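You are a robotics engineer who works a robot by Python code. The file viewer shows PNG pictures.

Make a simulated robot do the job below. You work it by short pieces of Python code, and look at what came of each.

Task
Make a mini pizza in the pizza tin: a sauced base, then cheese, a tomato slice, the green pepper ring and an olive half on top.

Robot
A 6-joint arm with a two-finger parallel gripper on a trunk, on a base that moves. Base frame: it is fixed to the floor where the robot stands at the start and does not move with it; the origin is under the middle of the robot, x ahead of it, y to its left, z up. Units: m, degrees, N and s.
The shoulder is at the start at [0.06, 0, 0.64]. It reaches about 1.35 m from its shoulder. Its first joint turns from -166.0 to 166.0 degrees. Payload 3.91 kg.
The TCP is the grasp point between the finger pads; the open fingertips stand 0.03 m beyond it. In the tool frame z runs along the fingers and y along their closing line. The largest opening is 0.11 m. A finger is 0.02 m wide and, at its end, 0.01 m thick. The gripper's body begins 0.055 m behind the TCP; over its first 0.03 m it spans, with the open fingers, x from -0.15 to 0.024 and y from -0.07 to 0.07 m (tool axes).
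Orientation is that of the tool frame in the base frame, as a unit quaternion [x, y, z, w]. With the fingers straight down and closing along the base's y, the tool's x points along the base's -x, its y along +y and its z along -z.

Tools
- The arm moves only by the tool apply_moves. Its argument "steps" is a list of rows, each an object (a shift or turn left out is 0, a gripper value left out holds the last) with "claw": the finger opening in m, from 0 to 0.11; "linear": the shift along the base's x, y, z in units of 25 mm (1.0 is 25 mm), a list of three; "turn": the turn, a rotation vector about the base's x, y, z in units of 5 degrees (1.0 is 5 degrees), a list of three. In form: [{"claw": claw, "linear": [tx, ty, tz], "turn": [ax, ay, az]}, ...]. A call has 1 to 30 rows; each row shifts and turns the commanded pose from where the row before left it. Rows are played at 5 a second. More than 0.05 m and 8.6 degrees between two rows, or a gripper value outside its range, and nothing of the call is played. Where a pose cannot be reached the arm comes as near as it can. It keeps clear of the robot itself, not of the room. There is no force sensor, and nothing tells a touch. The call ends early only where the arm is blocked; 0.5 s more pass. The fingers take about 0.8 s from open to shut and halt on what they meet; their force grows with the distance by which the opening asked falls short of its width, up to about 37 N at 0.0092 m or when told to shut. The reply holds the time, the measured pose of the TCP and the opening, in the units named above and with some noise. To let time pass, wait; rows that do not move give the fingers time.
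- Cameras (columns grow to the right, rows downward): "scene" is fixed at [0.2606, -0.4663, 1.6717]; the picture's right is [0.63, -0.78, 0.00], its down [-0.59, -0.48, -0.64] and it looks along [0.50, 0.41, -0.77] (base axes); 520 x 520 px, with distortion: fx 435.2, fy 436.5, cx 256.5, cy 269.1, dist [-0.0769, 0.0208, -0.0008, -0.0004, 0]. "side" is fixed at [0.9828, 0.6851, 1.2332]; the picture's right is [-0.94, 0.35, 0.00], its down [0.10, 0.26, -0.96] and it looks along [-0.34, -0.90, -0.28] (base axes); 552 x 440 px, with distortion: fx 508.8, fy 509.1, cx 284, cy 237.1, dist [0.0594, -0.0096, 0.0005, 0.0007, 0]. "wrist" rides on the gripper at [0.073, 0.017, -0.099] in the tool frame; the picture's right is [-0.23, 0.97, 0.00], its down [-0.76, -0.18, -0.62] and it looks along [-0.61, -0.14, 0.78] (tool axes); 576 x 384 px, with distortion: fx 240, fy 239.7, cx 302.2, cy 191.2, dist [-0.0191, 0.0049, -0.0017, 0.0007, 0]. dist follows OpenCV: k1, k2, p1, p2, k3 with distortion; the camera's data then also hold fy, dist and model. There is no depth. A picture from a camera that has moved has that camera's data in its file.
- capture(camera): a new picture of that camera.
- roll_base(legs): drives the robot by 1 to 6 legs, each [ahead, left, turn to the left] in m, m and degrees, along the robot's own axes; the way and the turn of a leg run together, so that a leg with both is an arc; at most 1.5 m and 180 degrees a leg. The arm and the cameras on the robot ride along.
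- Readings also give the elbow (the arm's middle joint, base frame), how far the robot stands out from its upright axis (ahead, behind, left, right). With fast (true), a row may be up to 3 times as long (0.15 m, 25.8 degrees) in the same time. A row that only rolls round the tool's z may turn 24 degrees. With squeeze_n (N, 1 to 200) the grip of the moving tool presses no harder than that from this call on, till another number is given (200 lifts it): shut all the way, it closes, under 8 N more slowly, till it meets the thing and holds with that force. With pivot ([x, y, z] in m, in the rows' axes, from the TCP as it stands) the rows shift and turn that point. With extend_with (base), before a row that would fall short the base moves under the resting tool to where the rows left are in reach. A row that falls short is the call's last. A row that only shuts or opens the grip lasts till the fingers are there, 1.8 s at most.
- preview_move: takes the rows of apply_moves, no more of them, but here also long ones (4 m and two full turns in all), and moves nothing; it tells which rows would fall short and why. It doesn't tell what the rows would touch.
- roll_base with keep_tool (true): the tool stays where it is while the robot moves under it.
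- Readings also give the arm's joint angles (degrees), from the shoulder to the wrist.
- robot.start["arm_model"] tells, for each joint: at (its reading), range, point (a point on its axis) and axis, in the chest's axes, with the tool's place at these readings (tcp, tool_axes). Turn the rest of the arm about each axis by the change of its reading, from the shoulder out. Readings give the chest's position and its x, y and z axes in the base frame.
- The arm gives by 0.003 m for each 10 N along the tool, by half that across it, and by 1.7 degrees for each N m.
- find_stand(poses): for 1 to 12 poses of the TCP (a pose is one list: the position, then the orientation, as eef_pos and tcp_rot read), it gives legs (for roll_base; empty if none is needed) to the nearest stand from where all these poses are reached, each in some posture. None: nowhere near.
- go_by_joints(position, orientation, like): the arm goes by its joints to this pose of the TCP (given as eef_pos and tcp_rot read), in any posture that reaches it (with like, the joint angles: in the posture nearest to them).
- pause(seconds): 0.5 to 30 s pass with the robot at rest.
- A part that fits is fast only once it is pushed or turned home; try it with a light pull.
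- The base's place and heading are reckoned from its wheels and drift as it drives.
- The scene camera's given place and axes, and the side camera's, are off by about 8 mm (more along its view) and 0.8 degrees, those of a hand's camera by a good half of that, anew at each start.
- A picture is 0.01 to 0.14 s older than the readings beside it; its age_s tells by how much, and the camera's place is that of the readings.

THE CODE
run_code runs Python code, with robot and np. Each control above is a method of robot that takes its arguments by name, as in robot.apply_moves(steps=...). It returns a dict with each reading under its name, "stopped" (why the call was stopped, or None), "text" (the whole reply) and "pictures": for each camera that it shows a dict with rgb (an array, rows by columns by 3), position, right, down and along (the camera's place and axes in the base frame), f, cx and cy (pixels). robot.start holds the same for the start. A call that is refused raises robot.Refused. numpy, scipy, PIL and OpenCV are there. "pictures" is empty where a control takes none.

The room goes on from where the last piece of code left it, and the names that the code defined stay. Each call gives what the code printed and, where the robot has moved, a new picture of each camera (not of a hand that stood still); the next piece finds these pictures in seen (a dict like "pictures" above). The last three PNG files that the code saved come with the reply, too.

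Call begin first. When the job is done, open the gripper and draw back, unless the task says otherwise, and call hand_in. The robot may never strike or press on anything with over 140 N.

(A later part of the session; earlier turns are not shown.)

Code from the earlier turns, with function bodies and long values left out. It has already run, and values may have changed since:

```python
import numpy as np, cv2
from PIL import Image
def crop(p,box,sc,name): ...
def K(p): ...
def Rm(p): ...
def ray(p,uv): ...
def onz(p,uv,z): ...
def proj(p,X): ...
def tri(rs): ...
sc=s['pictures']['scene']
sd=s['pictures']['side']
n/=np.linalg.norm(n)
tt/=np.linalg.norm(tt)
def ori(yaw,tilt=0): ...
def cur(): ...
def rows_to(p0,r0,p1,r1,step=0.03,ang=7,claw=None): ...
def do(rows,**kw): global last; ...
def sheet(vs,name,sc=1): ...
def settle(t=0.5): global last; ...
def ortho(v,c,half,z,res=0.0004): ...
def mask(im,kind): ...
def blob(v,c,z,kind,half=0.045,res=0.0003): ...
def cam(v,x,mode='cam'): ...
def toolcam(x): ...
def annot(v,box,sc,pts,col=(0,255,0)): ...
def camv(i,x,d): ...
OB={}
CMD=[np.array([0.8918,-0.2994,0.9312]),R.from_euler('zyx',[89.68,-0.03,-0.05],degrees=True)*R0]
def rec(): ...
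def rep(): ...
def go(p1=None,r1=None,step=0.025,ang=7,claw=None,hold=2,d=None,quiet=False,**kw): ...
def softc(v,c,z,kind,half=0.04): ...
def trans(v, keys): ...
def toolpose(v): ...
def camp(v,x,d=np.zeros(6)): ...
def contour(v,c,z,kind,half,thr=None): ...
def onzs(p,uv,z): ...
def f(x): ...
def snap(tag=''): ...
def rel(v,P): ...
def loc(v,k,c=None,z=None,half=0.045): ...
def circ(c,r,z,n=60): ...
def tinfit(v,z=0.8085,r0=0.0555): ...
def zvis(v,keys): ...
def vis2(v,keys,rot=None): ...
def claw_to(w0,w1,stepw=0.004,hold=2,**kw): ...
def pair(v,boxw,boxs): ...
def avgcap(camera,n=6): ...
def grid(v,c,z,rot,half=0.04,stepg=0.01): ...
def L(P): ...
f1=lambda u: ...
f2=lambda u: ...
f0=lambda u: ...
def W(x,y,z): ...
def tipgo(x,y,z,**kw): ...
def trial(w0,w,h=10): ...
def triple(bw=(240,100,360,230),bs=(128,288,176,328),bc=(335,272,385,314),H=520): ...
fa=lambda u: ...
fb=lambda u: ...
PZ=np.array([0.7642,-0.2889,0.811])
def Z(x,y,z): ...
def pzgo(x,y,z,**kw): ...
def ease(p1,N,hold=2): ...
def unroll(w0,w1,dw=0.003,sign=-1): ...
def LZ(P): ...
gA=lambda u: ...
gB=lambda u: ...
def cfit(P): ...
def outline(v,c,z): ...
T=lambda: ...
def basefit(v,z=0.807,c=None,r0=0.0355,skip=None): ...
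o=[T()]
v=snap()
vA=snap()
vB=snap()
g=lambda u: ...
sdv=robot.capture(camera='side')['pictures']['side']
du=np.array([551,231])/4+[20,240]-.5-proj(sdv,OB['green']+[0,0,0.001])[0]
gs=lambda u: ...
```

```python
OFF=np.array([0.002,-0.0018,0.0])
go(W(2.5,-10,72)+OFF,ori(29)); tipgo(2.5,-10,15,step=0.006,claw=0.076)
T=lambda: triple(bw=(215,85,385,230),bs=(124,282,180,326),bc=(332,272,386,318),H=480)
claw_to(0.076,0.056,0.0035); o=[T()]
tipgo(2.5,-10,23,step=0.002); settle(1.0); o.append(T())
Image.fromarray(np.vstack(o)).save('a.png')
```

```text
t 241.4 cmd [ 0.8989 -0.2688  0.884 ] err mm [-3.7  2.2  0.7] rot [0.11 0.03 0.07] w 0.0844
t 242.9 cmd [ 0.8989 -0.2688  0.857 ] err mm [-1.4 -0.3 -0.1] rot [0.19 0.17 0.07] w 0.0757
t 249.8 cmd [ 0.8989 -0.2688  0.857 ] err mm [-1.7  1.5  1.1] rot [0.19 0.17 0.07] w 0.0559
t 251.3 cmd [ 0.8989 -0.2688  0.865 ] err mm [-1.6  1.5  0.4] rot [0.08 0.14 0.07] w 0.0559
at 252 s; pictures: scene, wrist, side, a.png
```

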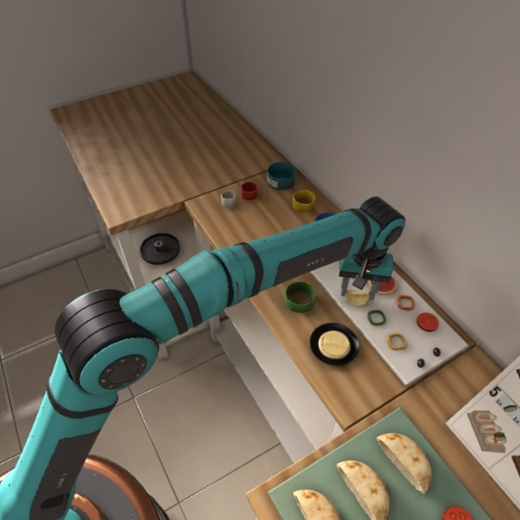

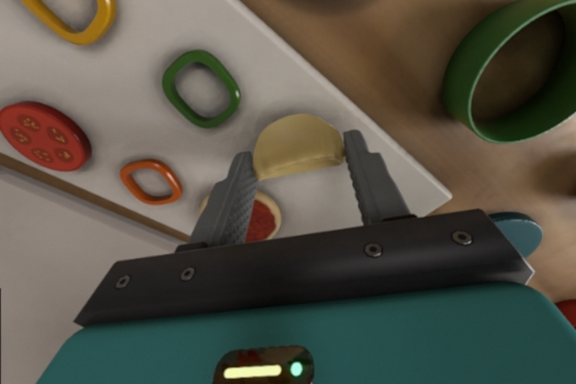

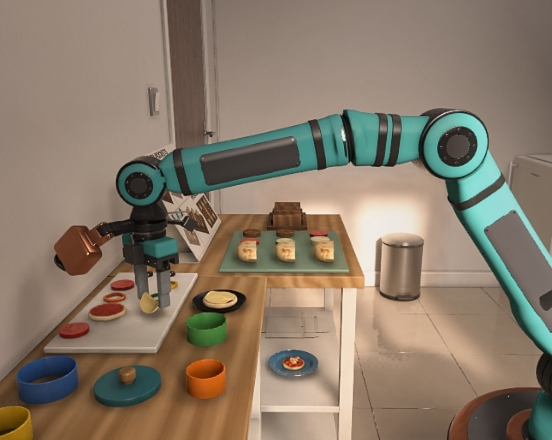

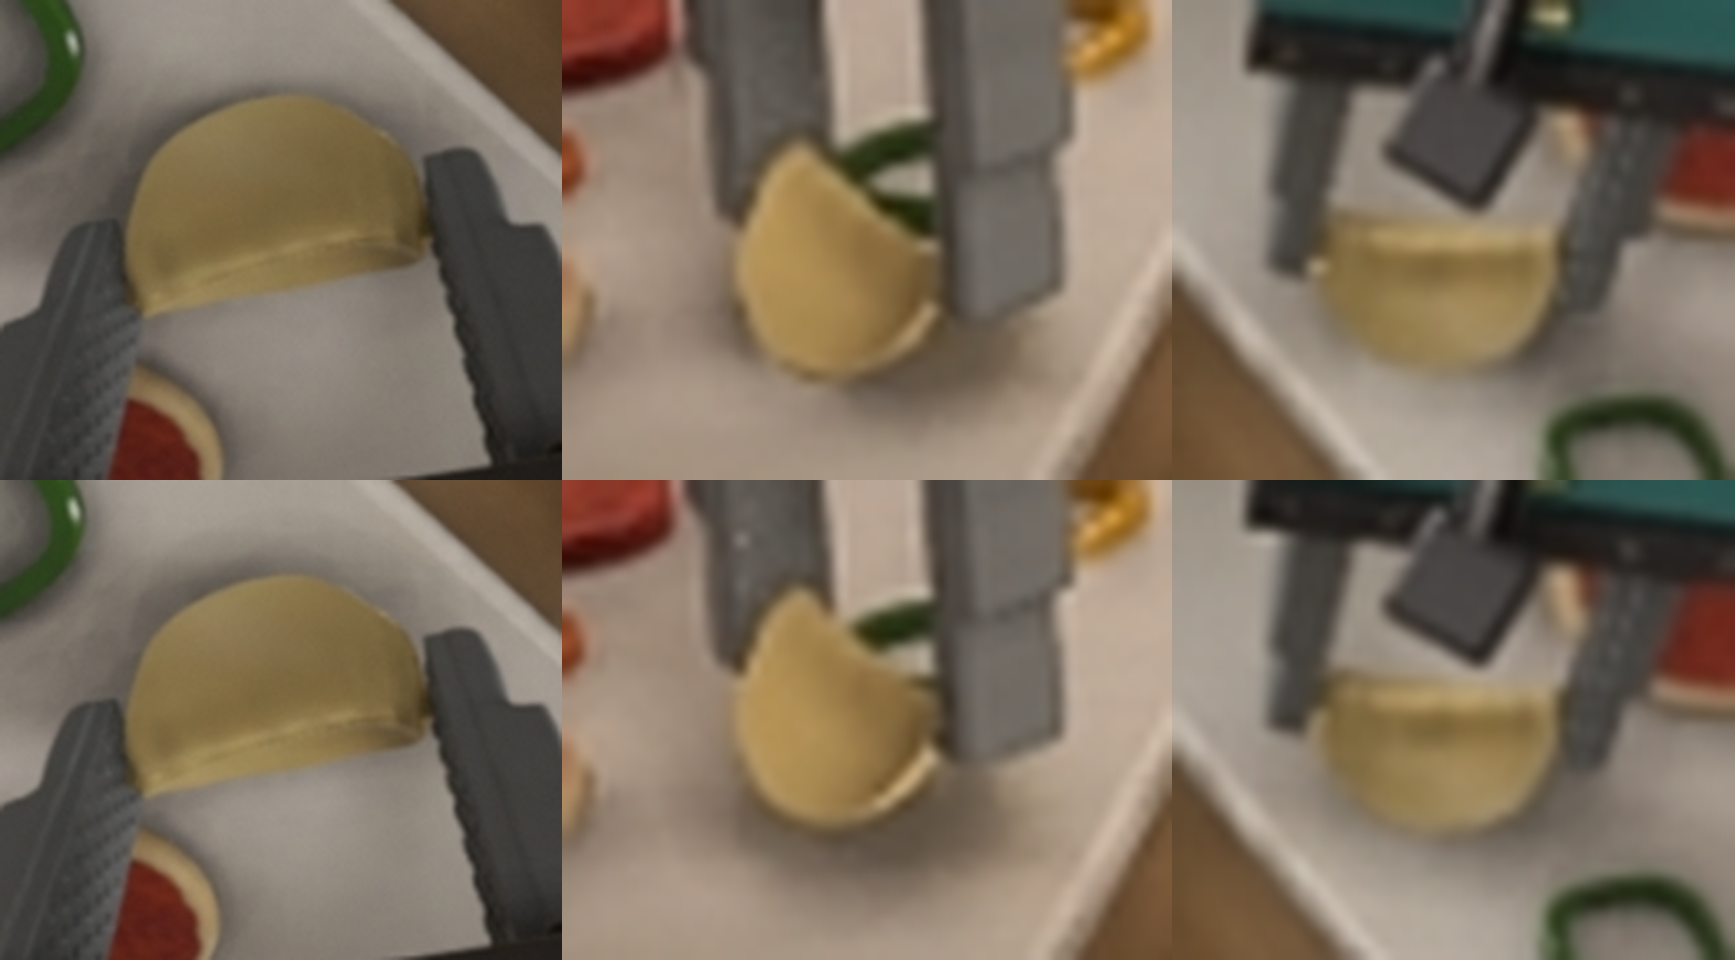

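```python
tipgo(2.5,-4,23,step=0.002,hold=1)
tipgo(2.5,-4,13,step=0.002); o=[T()]
tipgo(2.5,-4,8,step=0.0015); o.append(T())
Image.fromarray(np.vstack(o)).save('a.png')
```

```text
t 253.4 cmd [ 0.9043 -0.2662  0.865 ] err mm [-2.1  0.6  0.7] rot [0.19 0.17 0.07] w 0.0559
t 255.1 cmd [ 0.9043 -0.2662  0.855 ] err mm [-2.3  1.9  0.3] rot [0.19 0.17 0.07] w 0.0559
t 256.4 cmd [ 0.9043 -0.2662  0.85  ] err mm [-2.6  1.8 -0.4] rot [0.08 0.14 0.07] w 0.0557
at 256 s; pictures: scene, wrist, side, a.png
```

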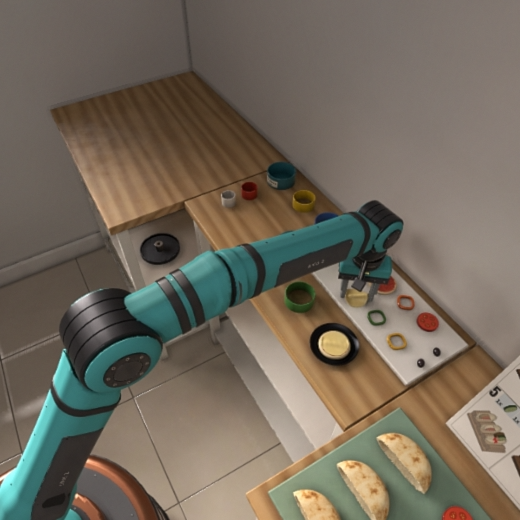

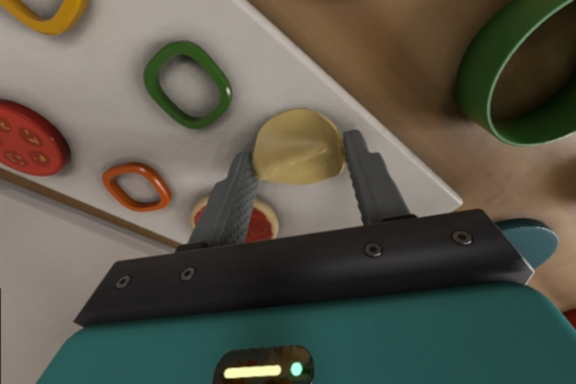

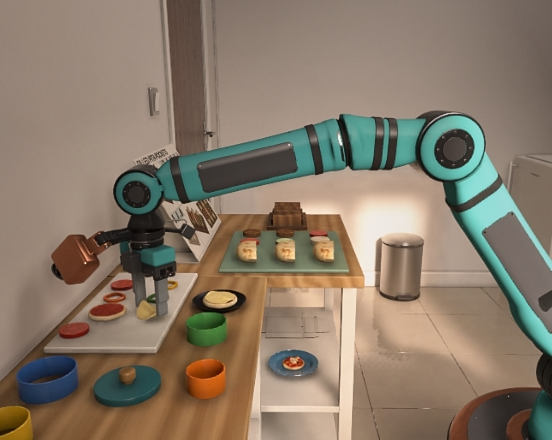

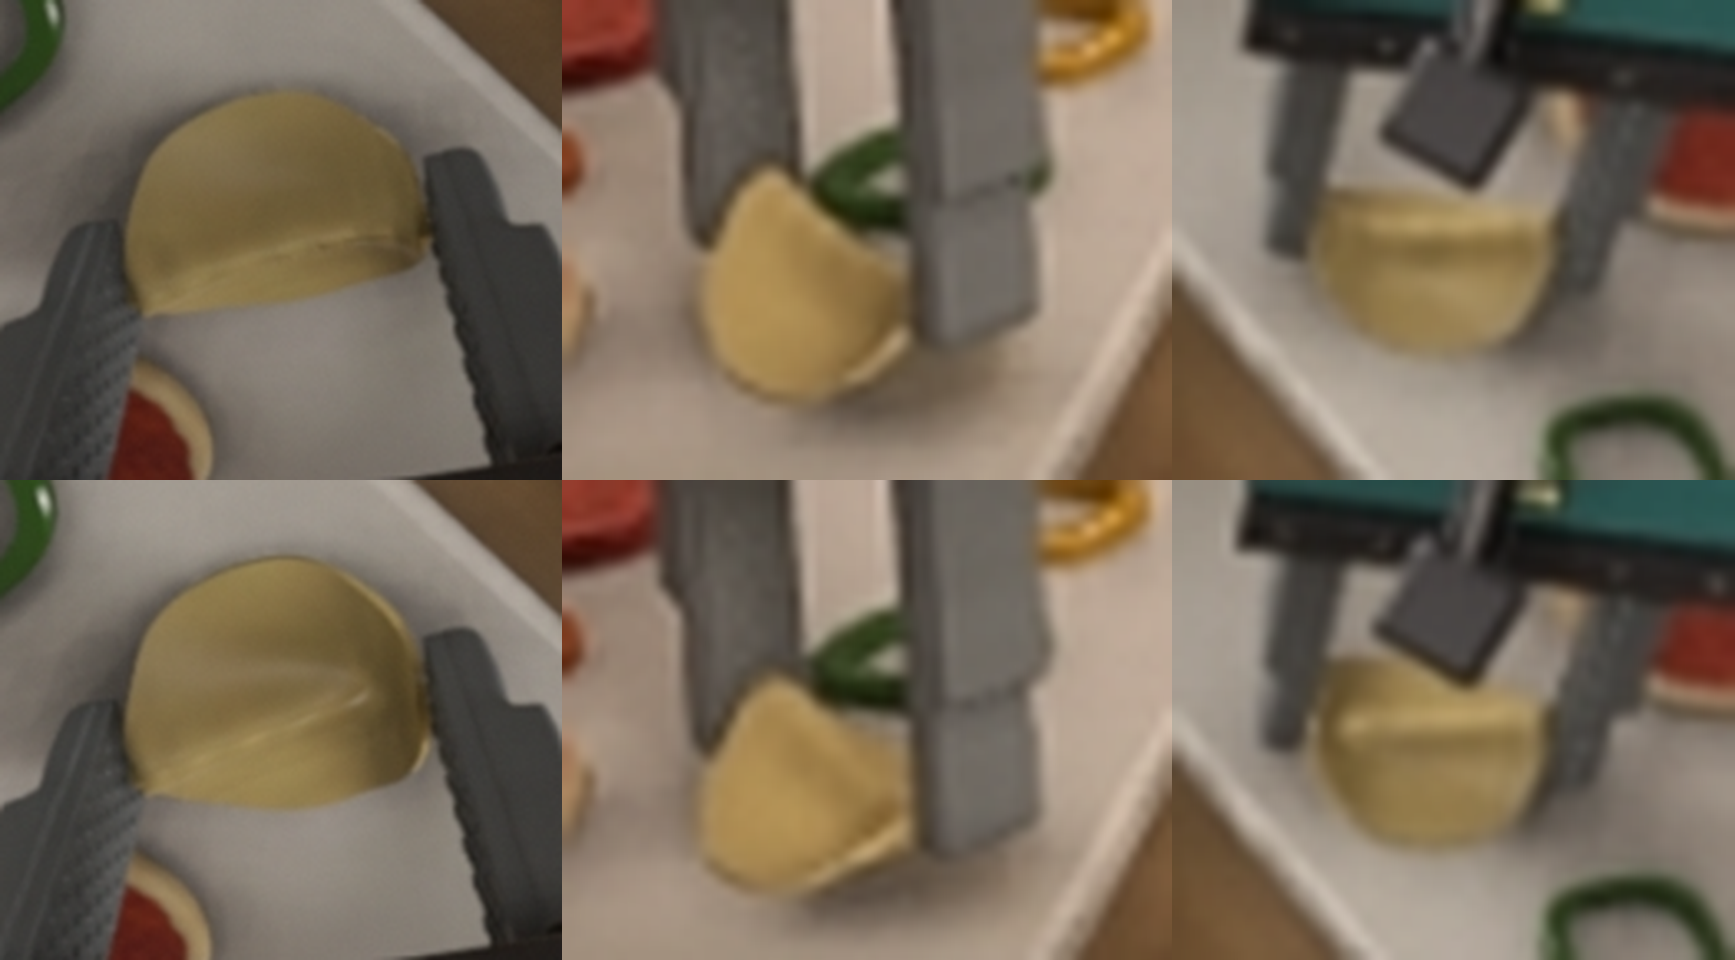

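```python
tipgo(2.5,-4,6,step=0.001,hold=1); claw_to(0.056,0.074,0.0035); o=[T()]
tipgo(2.5,-4,42,step=0.008); settle(); o.append(T()); v=snap(); b=loc(v,'cheese',c=W(2,-4,0)[:2],z=0.817); print(L(b[0]))
Image.fromarray(np.vstack(o)).save('a.png')
```

```text
t 257.4 cmd [ 0.9043 -0.2662  0.848 ] err mm [-2.3  1.9 -0.7] rot [0.19 0.17 0.07] w 0.0557
t 258.9 cmd [ 0.9043 -0.2662  0.848 ] err mm [-2.1  1.  -0.6] rot [-0.03  0.11  0.07] w 0.0739
t 260.5 cmd [ 0.9043 -0.2662  0.884 ] err mm [-3.5  0.9 -0.2] rot [-0.03  0.11  0.07] w 0.0739
cheese [ 0.9027 -0.2654  0.817 ] dia 0.0565 in tool mm [-1.  -1.1 66.5]
[ 1.4 -4.   5. ]
at 261 s; pictures: scene, wrist, side, a.png
```

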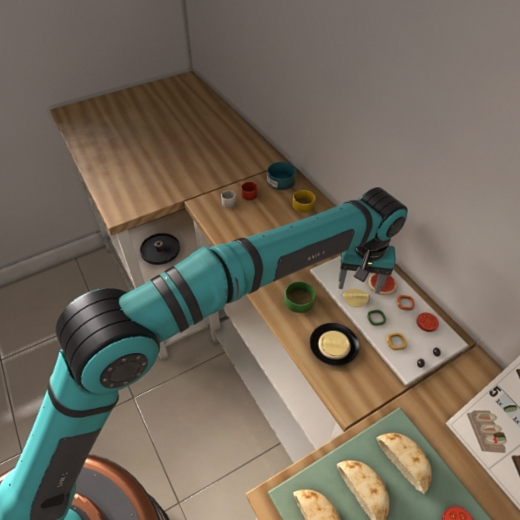

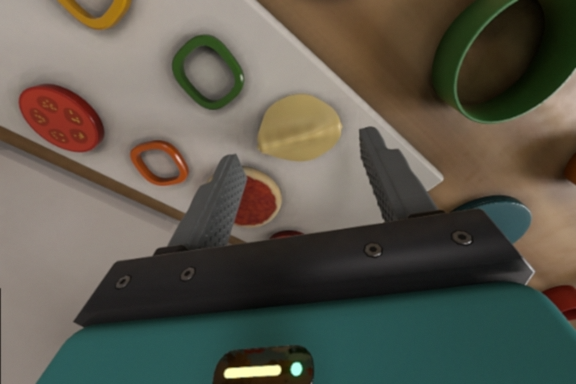

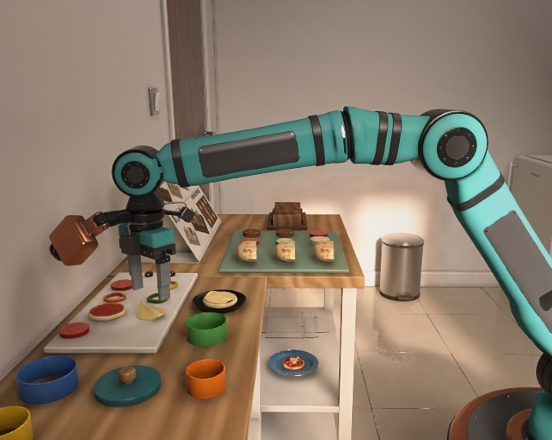

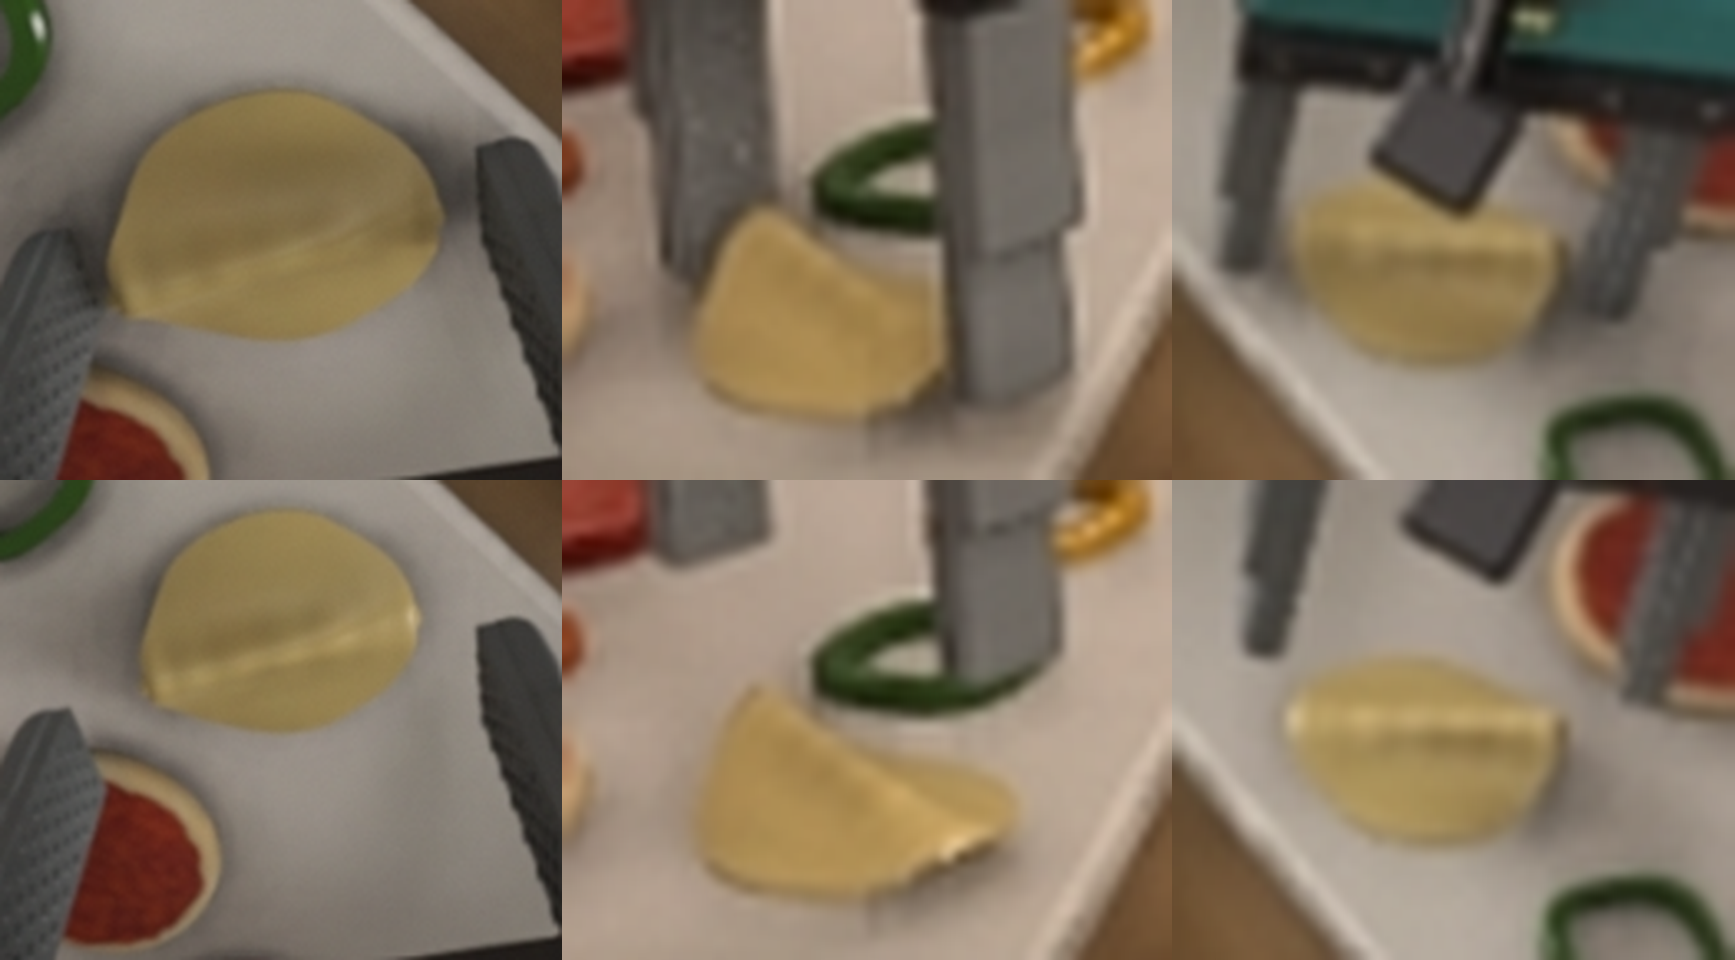

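```python
do([{'claw':0.030},{},{},{}]); tipgo(1.5,-4,26,step=0.006,hold=0); tipgo(1.5,-4,5,step=0.002); tipgo(1.5,-4,1.8,step=0.001); settle(2.0); rep(); o=[T()]
tipgo(1.5,-4,20,step=0.003); do([{'claw':0.044},{},{}]); tipgo(1.5,-4,1.8,step=0.002); settle(1.5)
tipgo(1.5,-4,12,step=0.003,hold=0); tipgo(1.5,-4,45,step=0.01,claw=0.074); settle(); o.append(T()); v=snap(); b=loc(v,'cheese',c=W(2,-4,0)[:2],z=0.814); print(L(b[0]))
Image.fromarray(np.vstack(o)).save('a.png')
```

```text
t 263.5 cmd [ 0.9047 -0.2671  0.868 ] err mm [-3.2  2.   1.6] rot [0.08 0.14 0.07] w 0.0299
t 266.2 cmd [ 0.9047 -0.2671  0.847 ] err mm [-2.   1.4  0.9] rot [0.08 0.14 0.07] w 0.0301
t 267.5 cmd [ 0.9047 -0.2671  0.8438] err mm [-3.6 -0.1  0.8] rot [-0.03  0.11  0.07] w 0.0299
t 269.5 cmd [ 0.9047 -0.2671  0.8438] err mm [-3.5 -0.1  0.8] rot [-0.03  0.11  0.07] w 0.0299
t 271.5 cmd [ 0.9047 -0.2671  0.862 ] err mm [-2.   0.3 -0.6] rot [0.08 0.14 0.07] w 0.0299
t 275.0 cmd [ 0.9047 -0.2671  0.8438] err mm [-2.8  1.5 -0.2] rot [-0.36  0.02  0.18] w 0.044
t 277.8 cmd [ 0.9047 -0.2671  0.854 ] err mm [-2.   2.7 -0.1] rot [-0.36  0.02  0.18] w 0.044
t 279.1 cmd [ 0.9047 -0.2671  0.887 ] err mm [-1.5  1.4 -0.6] rot [-0.36  0.02  0.18] w 0.0737
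cheese [ 0.9033 -0.2659  0.814 ] dia 0.0611 in tool mm [-0.7  0.3 71.8]
[ 0.8 -3.8  2. ]
at 280 s; pictures: scene, wrist, side, a.png
```

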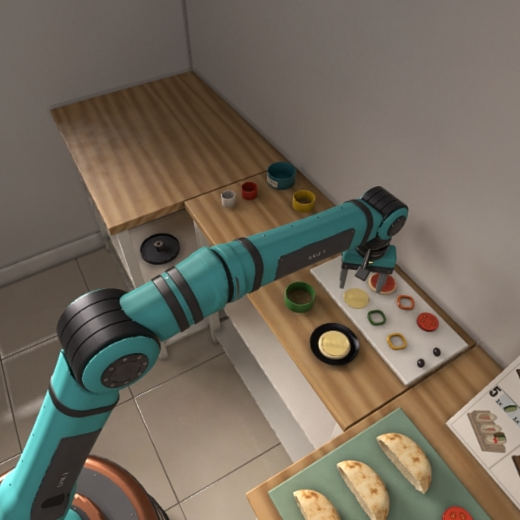

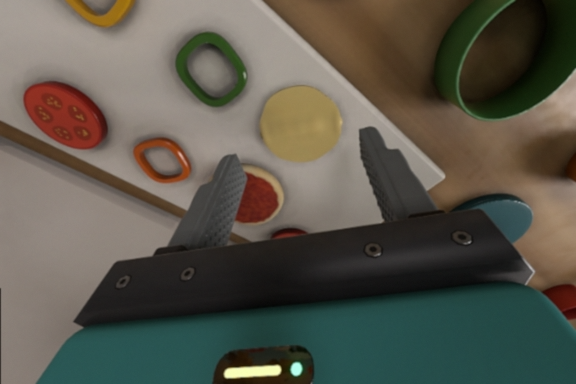

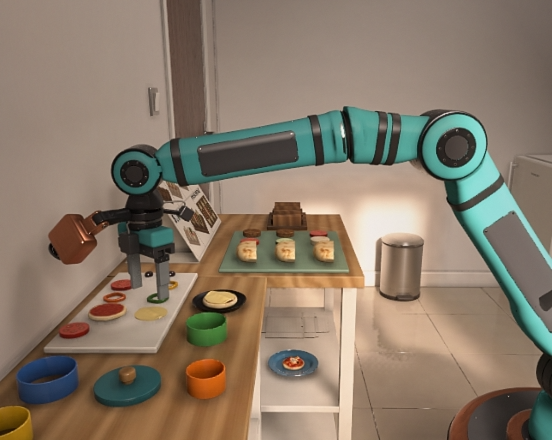

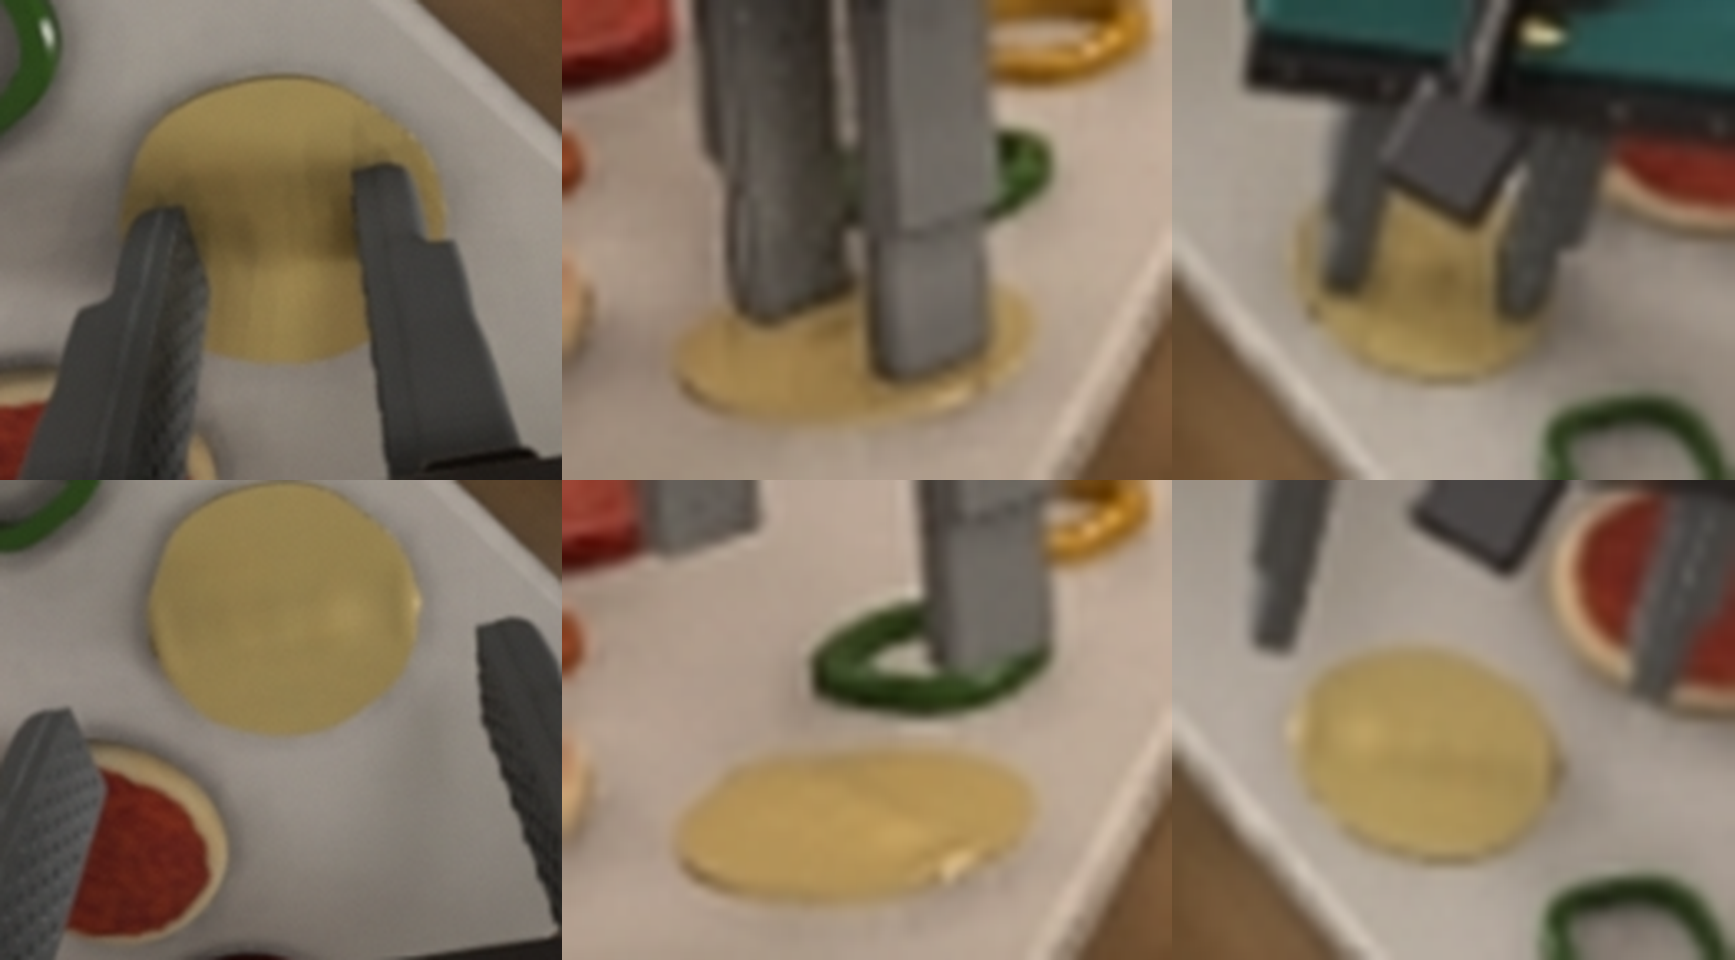

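```python
X,e=tri([ray(sc,(446.5,422)),ray(sd,(199,261))]);print('sign front corner',X,X@n,X@tt,e)
P=onz(sd,(127,262),0.802);print('sign foot back',P,P@n,P@tt)
o_,d_=ray(sd,(133,158)); 
for t_ in (X@tt,): Q=o_+d_*(t_-o_@tt)/(d_@tt); print('sign top',Q,Q@n)
def extent(P,r):
    pts={'body':[[sx*.024,sy*.07,z] for sx in(-1,1) for sy in(-1,1) for z in(-.055,-.11)],'cam':[[.073+a,.017+b,-.105+c] for a in(-.022,.022) for b in(-.022,.022) for c in (-.02,.02)],
     'copper':[[-.112+.05*np.cos(a),-.027+.05*np.sin(a),-.105] for a in np.linspace(0,6.28,24)],'wrist':[[.06*np.cos(a),.06*np.sin(a),-.205] for a in np.linspace(0,6.28,24)]}
    for k,p in pts.items():
        Q=np.array(P)+r.apply(p); print('  ',k,'n max',(Q@n).max().round(3),'t min',(Q@tt).min().round(3))
TM=OB['tom2'].copy(); ty=ori(95).apply([0,1,0]); G=TM+ty*0.024; extent([G[0],G[1],0.843],ori(95))
go([0.88,-0.33,0.90],ori(60),step=0.02,hold=0); go([G[0]+.002,G[1]-.002,0.885],ori(95),step=0.02,claw=0.106); settle()
v=snap(); b=loc(v,'tom2',half=0.04); crop(v,(150,20,450,220),4,'a.png')
```

```text
sign front corner [ 0.7487 -0.5646  0.8055] 0.9039097123810613 -0.24949201747177974 [np.float64(0.004361858648432713), np.float64(0.004361858648432852)]
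sign foot back [ 0.9188 -0.6257  0.802 ] 1.0845814623386378 -0.24376515387493286
sign top [ 0.883  -0.6177  1.0684] 1.0483934527572174
   body n max 1.09 t min -0.119
   cam n max 1.064 t min -0.169
   copper n max 1.041 t min -0.004
   wrist n max 1.077 t min -0.126
t 281.1 cmd [ 0.88 -0.33  0.9 ] err mm [-1.8  1.4  0. ] rot [ 0.06 -0.1   0.16] w 0.0737
t 282.8 cmd [ 0.9229 -0.4379  0.885 ] err mm [-3.   1.3 -1. ] rot [ 0.34 -0.31 -0.06] w 0.1058
tom2 [ 0.9444 -0.4338  0.8161] dia 0.0508 in tool mm [ -1.5 -23.2  67.7]
at 283 s; pictures: scene, wrist, side, a.png
```

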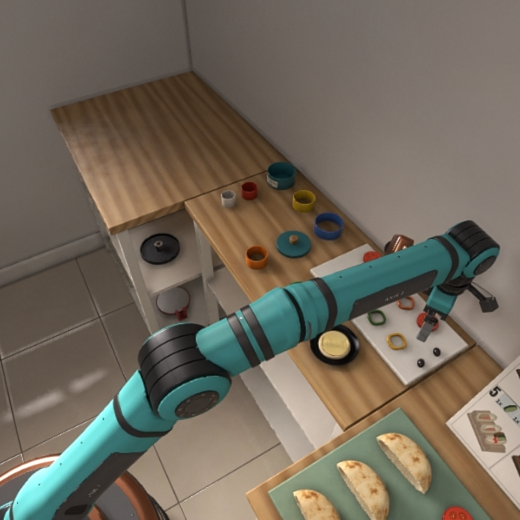

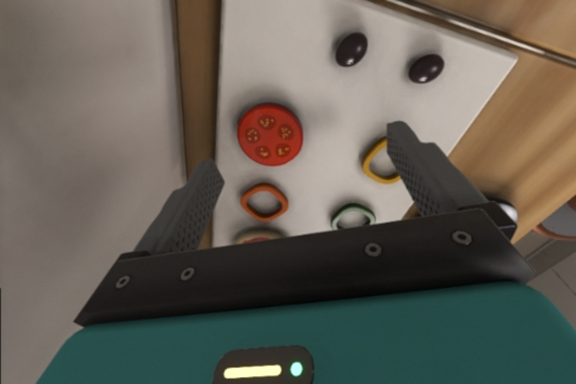

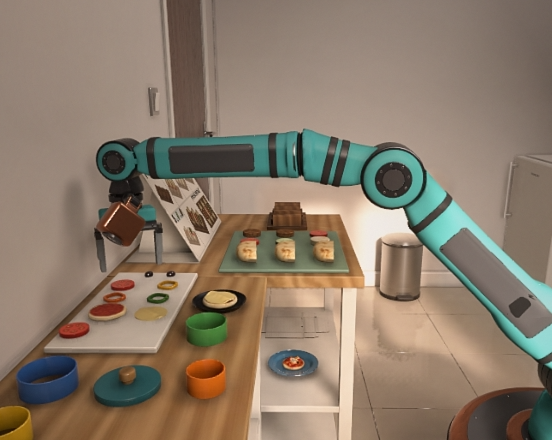

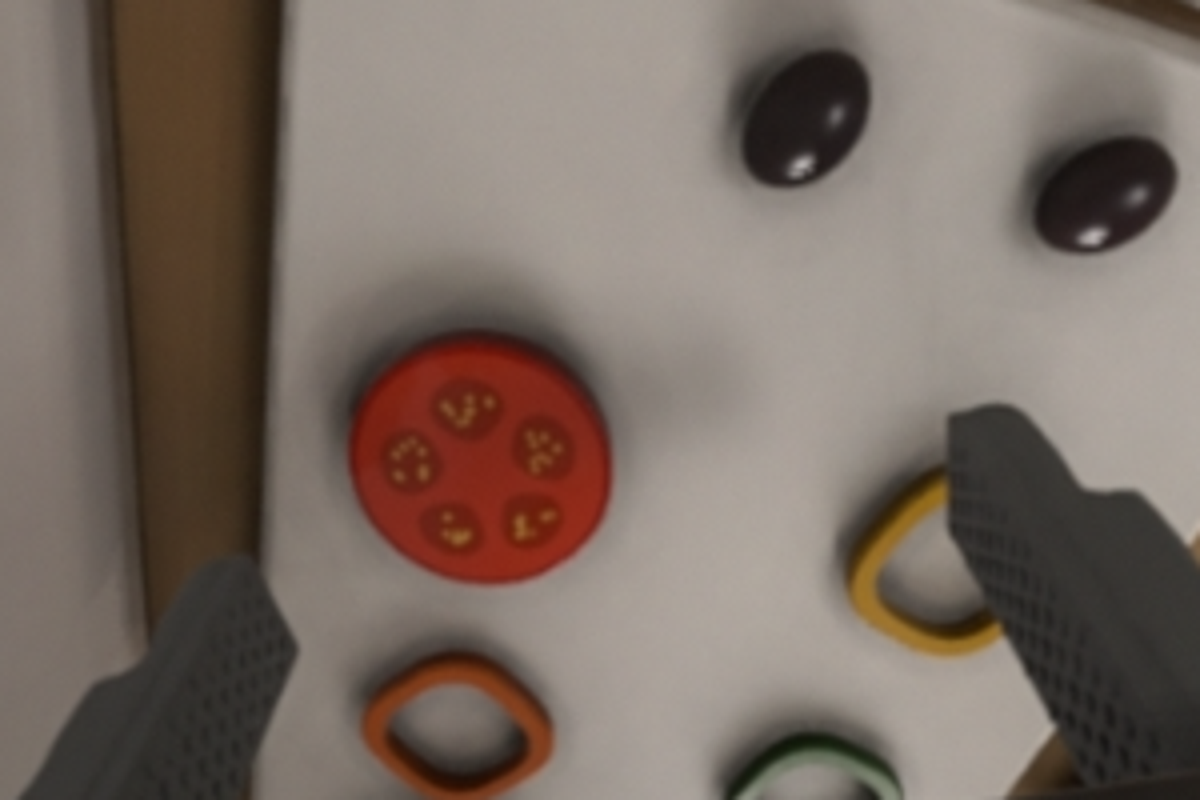

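```python
P=CMD[0]+[0,0.001,0]
go([P[0],P[1],0.856],step=0.008); v=snap(); b=loc(v,'tom2',half=0.04)
go([P[0],P[1],0.8442],step=0.003); v=snap(); b=loc(v,'tom2',half=0.04); crop(v,(150,20,450,220),4,'a.png')
claw_to(0.106,0.054,0.004); v=snap(); b=loc(v,'tom2',c=v['eef'][:2],half=0.04); crop(v,(150,20,450,220),4,'b.png')
```

```text
t 284.5 cmd [ 0.9229 -0.4369  0.856 ] err mm [-0.8  3.  -0.8] rot [ 0.25 -0.23 -0.06] w 0.1058
tom2 [ 0.945  -0.4335  0.8161] dia 0.0511 in tool mm [  1.2 -22.9  40.2]
t 285.8 cmd [ 0.9229 -0.4369  0.8442] err mm [-1.9  3.1 -0.4] rot [ 0.25 -0.23 -0.06] w 0.1058
tom2 [ 0.9447 -0.4335  0.8161] dia 0.0516 in tool mm [  1.5 -23.1  27.7]
t 289.7 cmd [ 0.9229 -0.4369  0.8442] err mm [-1.5  2.8 -0.9] rot [ 0.08 -0.08 -0.22] w 0.0536
tom2 [ 0.9226 -0.4339  0.8161] dia 0.0511 in tool mm [-0.6 -1.1 27.2]
at 290 s; pictures: scene, wrist, side, a.png, b.png
```

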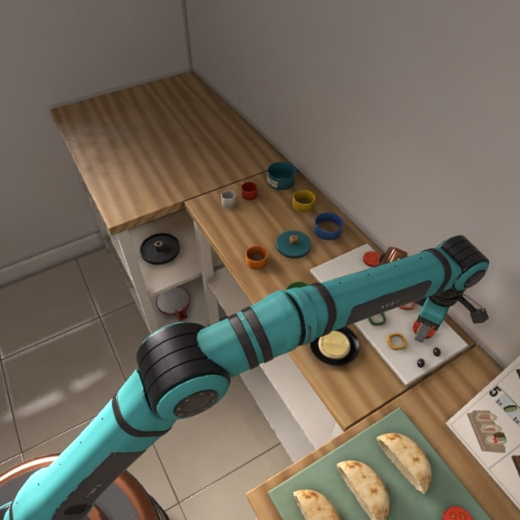

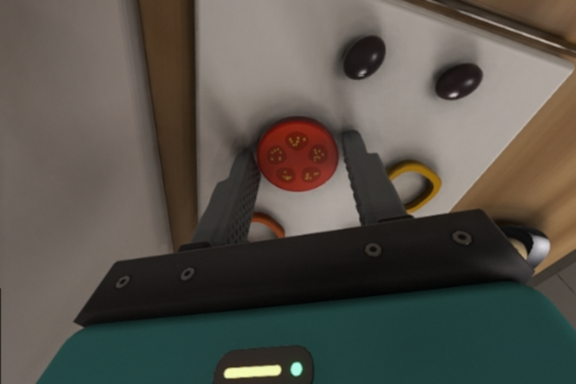

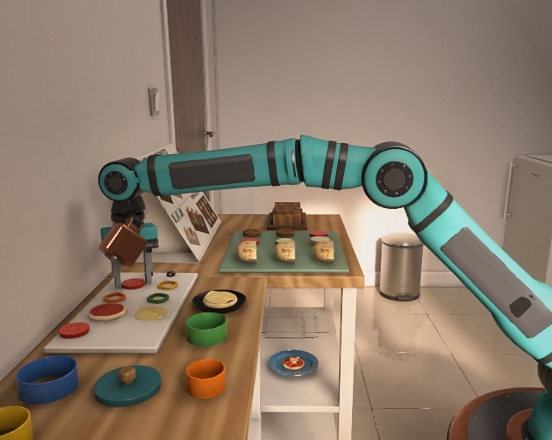

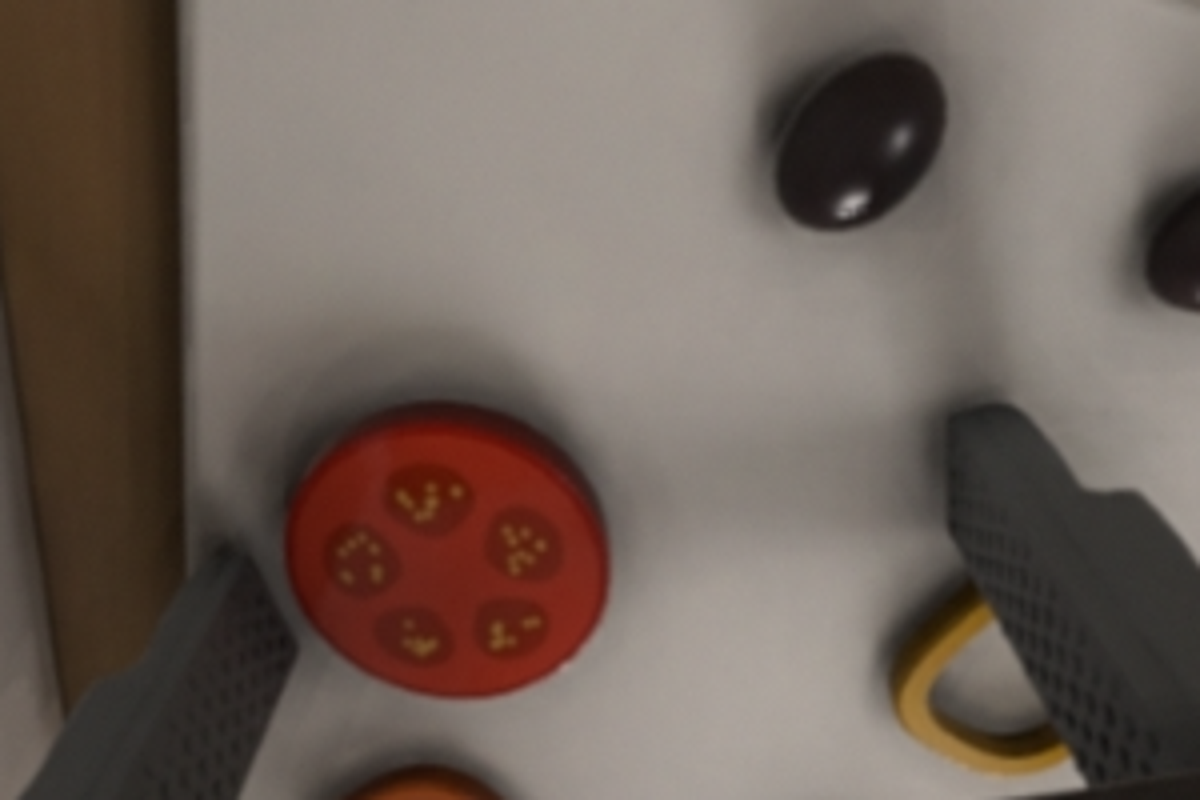

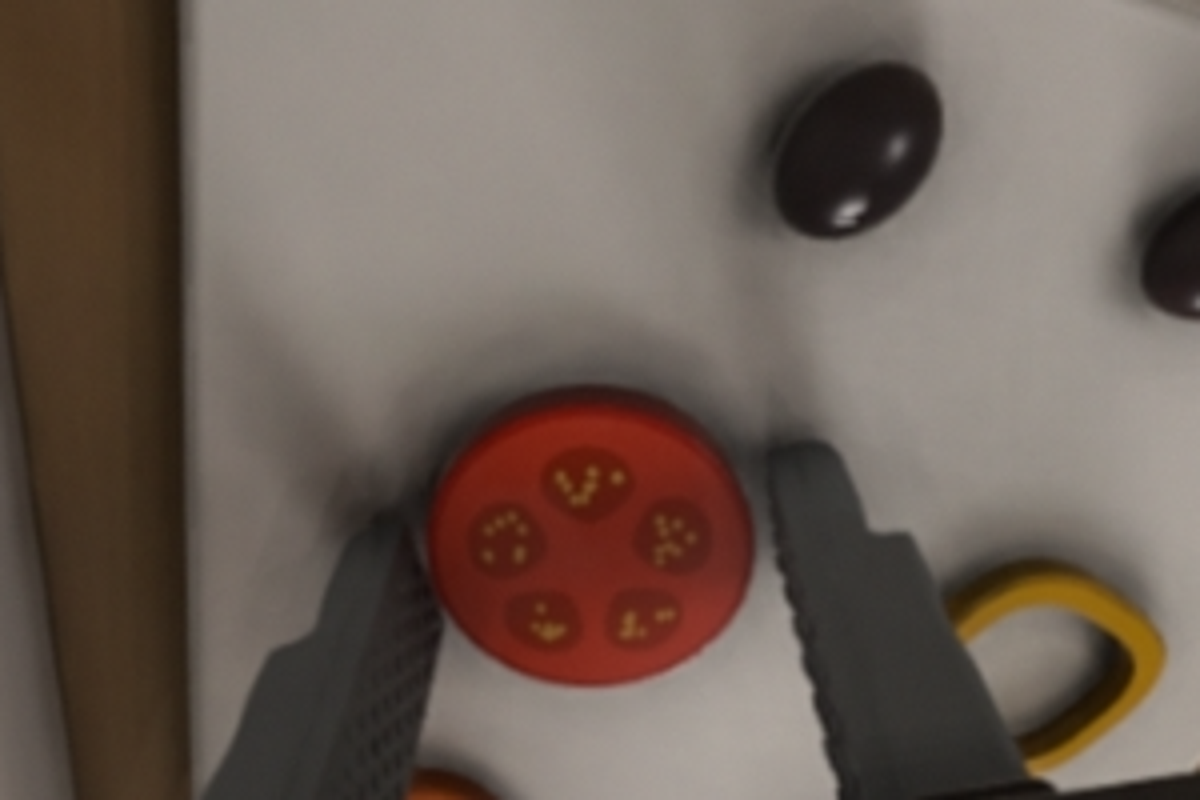

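```python
do([{'claw':0.043}]+[{}]*5,squeeze_n=4); rep(); settle(0.8); rep()
v=snap(); b=loc(v,'tom2',c=v['eef'][:2],half=0.04); zg=v['eef'][2]; DZ=zg-OB['tom2'][2]
go(d=[-0.002,0,0.012],step=0.003,hold=0); go(d=[-0.012,0.004,0.025],step=0.008); settle()
v=snap(); b=loc(v,'tom2',c=v['eef'][:2],z=v['eef'][2]-DZ,half=0.04); print(zg)
Image.fromarray(pair(v,(200,80,400,230),(100,245,180,305))).save('a.png')
```

```text
t 291.5 cmd [ 0.9229 -0.4369  0.8442] err mm [-2.   3.6 -1.5] rot [ 0.25 -0.07 -0.22] w 0.0488
t 292.3 cmd [ 0.9229 -0.4369  0.8442] err mm [-2.   3.6 -1.5] rot [ 0.25 -0.07 -0.22] w 0.0488
tom2 [ 0.9217 -0.434   0.8161] dia 0.0509 in tool mm [ 0.5 -0.5 26.8]
t 293.8 cmd [ 0.9209 -0.4369  0.8562] err mm [-1.3  1.6 -1. ] rot [ 0.25 -0.07 -0.22] w 0.0488
t 295.2 cmd [ 0.9089 -0.4329  0.8812] err mm [-2.5  1.9  0. ] rot [ 0.25 -0.07 -0.22] w 0.0488
tom2 [ 0.9073 -0.4317  0.8541] dia 0.0506 in tool mm [ 0.4 -0.4 26.8]
0.8429184552508002
at 296 s; pictures: scene, wrist, side, a.png
```

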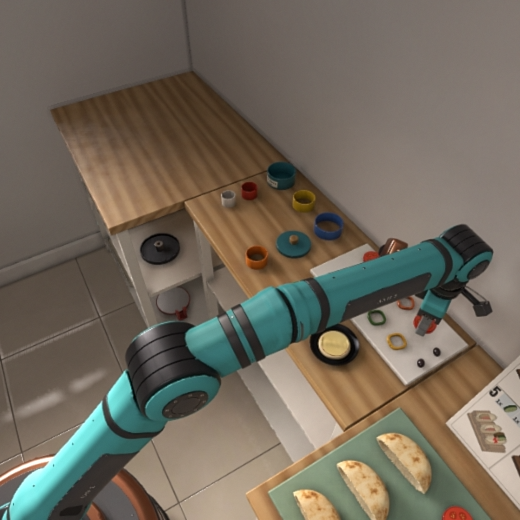

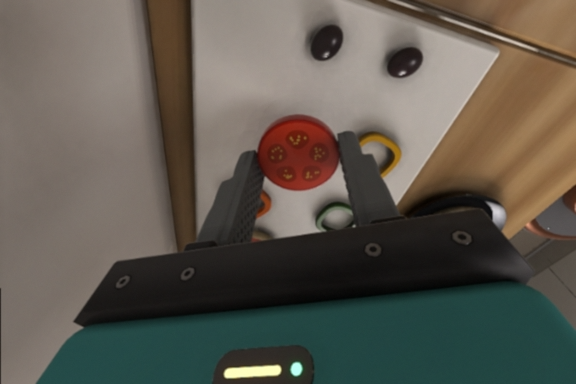

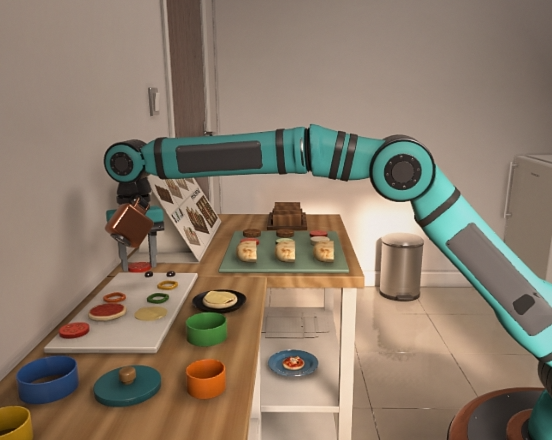

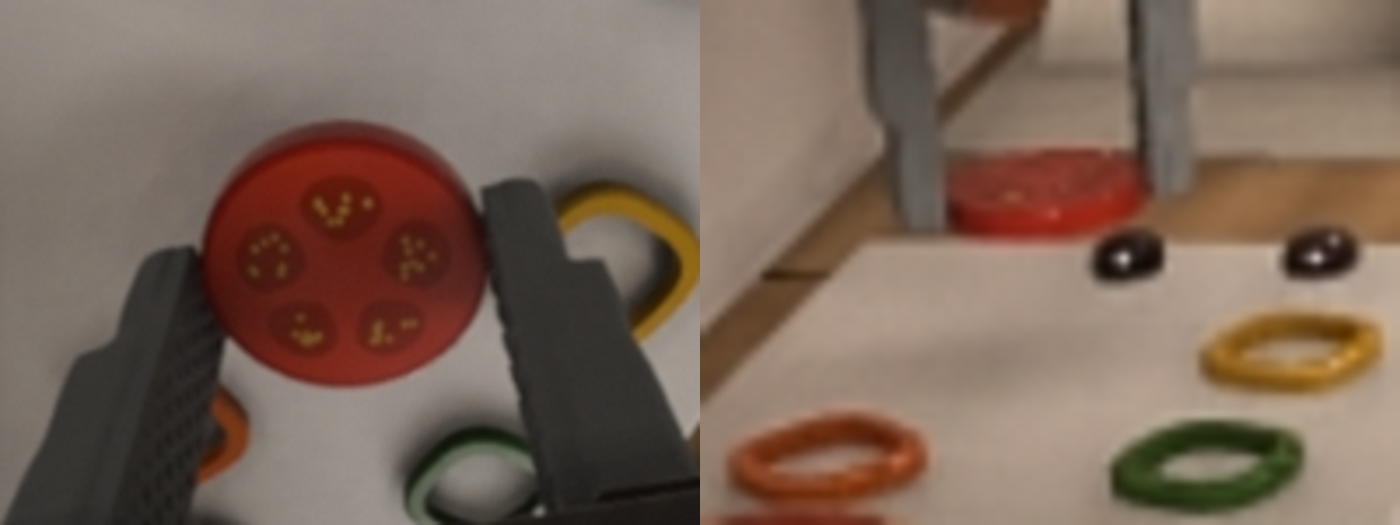

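```python
PC=Z(-0.9,-1.3,0)
ease(np.array([PC[0],PC[1],0.885])+OFF,16); go(np.array([PC[0],PC[1],0.858])+OFF,step=0.006); settle()
v=snap(); xb=basefit(v,c=PC); x,P=tinfit(v); b=loc(v,'tom2',c=v['eef'][:2],z=v['eef'][2]-DZ,half=0.04)
T=lambda: triple(bw=(215,75,385,220),bs=(190,276,246,318),bc=(308,322,362,368),H=480)
Image.fromarray(T()).save('a.png')
```

```text
t 299.3 cmd [ 0.7654 -0.2921  0.885 ] err mm [-1.8  1.2 -3. ] rot [ 0.25 -0.07 -0.22] w 0.0488
t 300.8 cmd [ 0.7654 -0.2921  0.858 ] err mm [-2.6  1.8 -0.9] rot [ 0.25 -0.07 -0.22] w 0.0488
base 56 [ 0.7622 -0.2901  0.0363] rms 0.00089 in tool [-0.6  1.  49.9] LZ [-0.3 -2.3  0. ]
tin 88 [ 0.7642 -0.2901  0.0556] rms 0.00024 in tool [-0.5 -0.9 48.4]
tom2 [ 0.7636 -0.2898  0.8301] dia 0.0529 in tool mm [-0.8 -0.4 26.8]
at 301 s; pictures: scene, wrist, side, a.png
```

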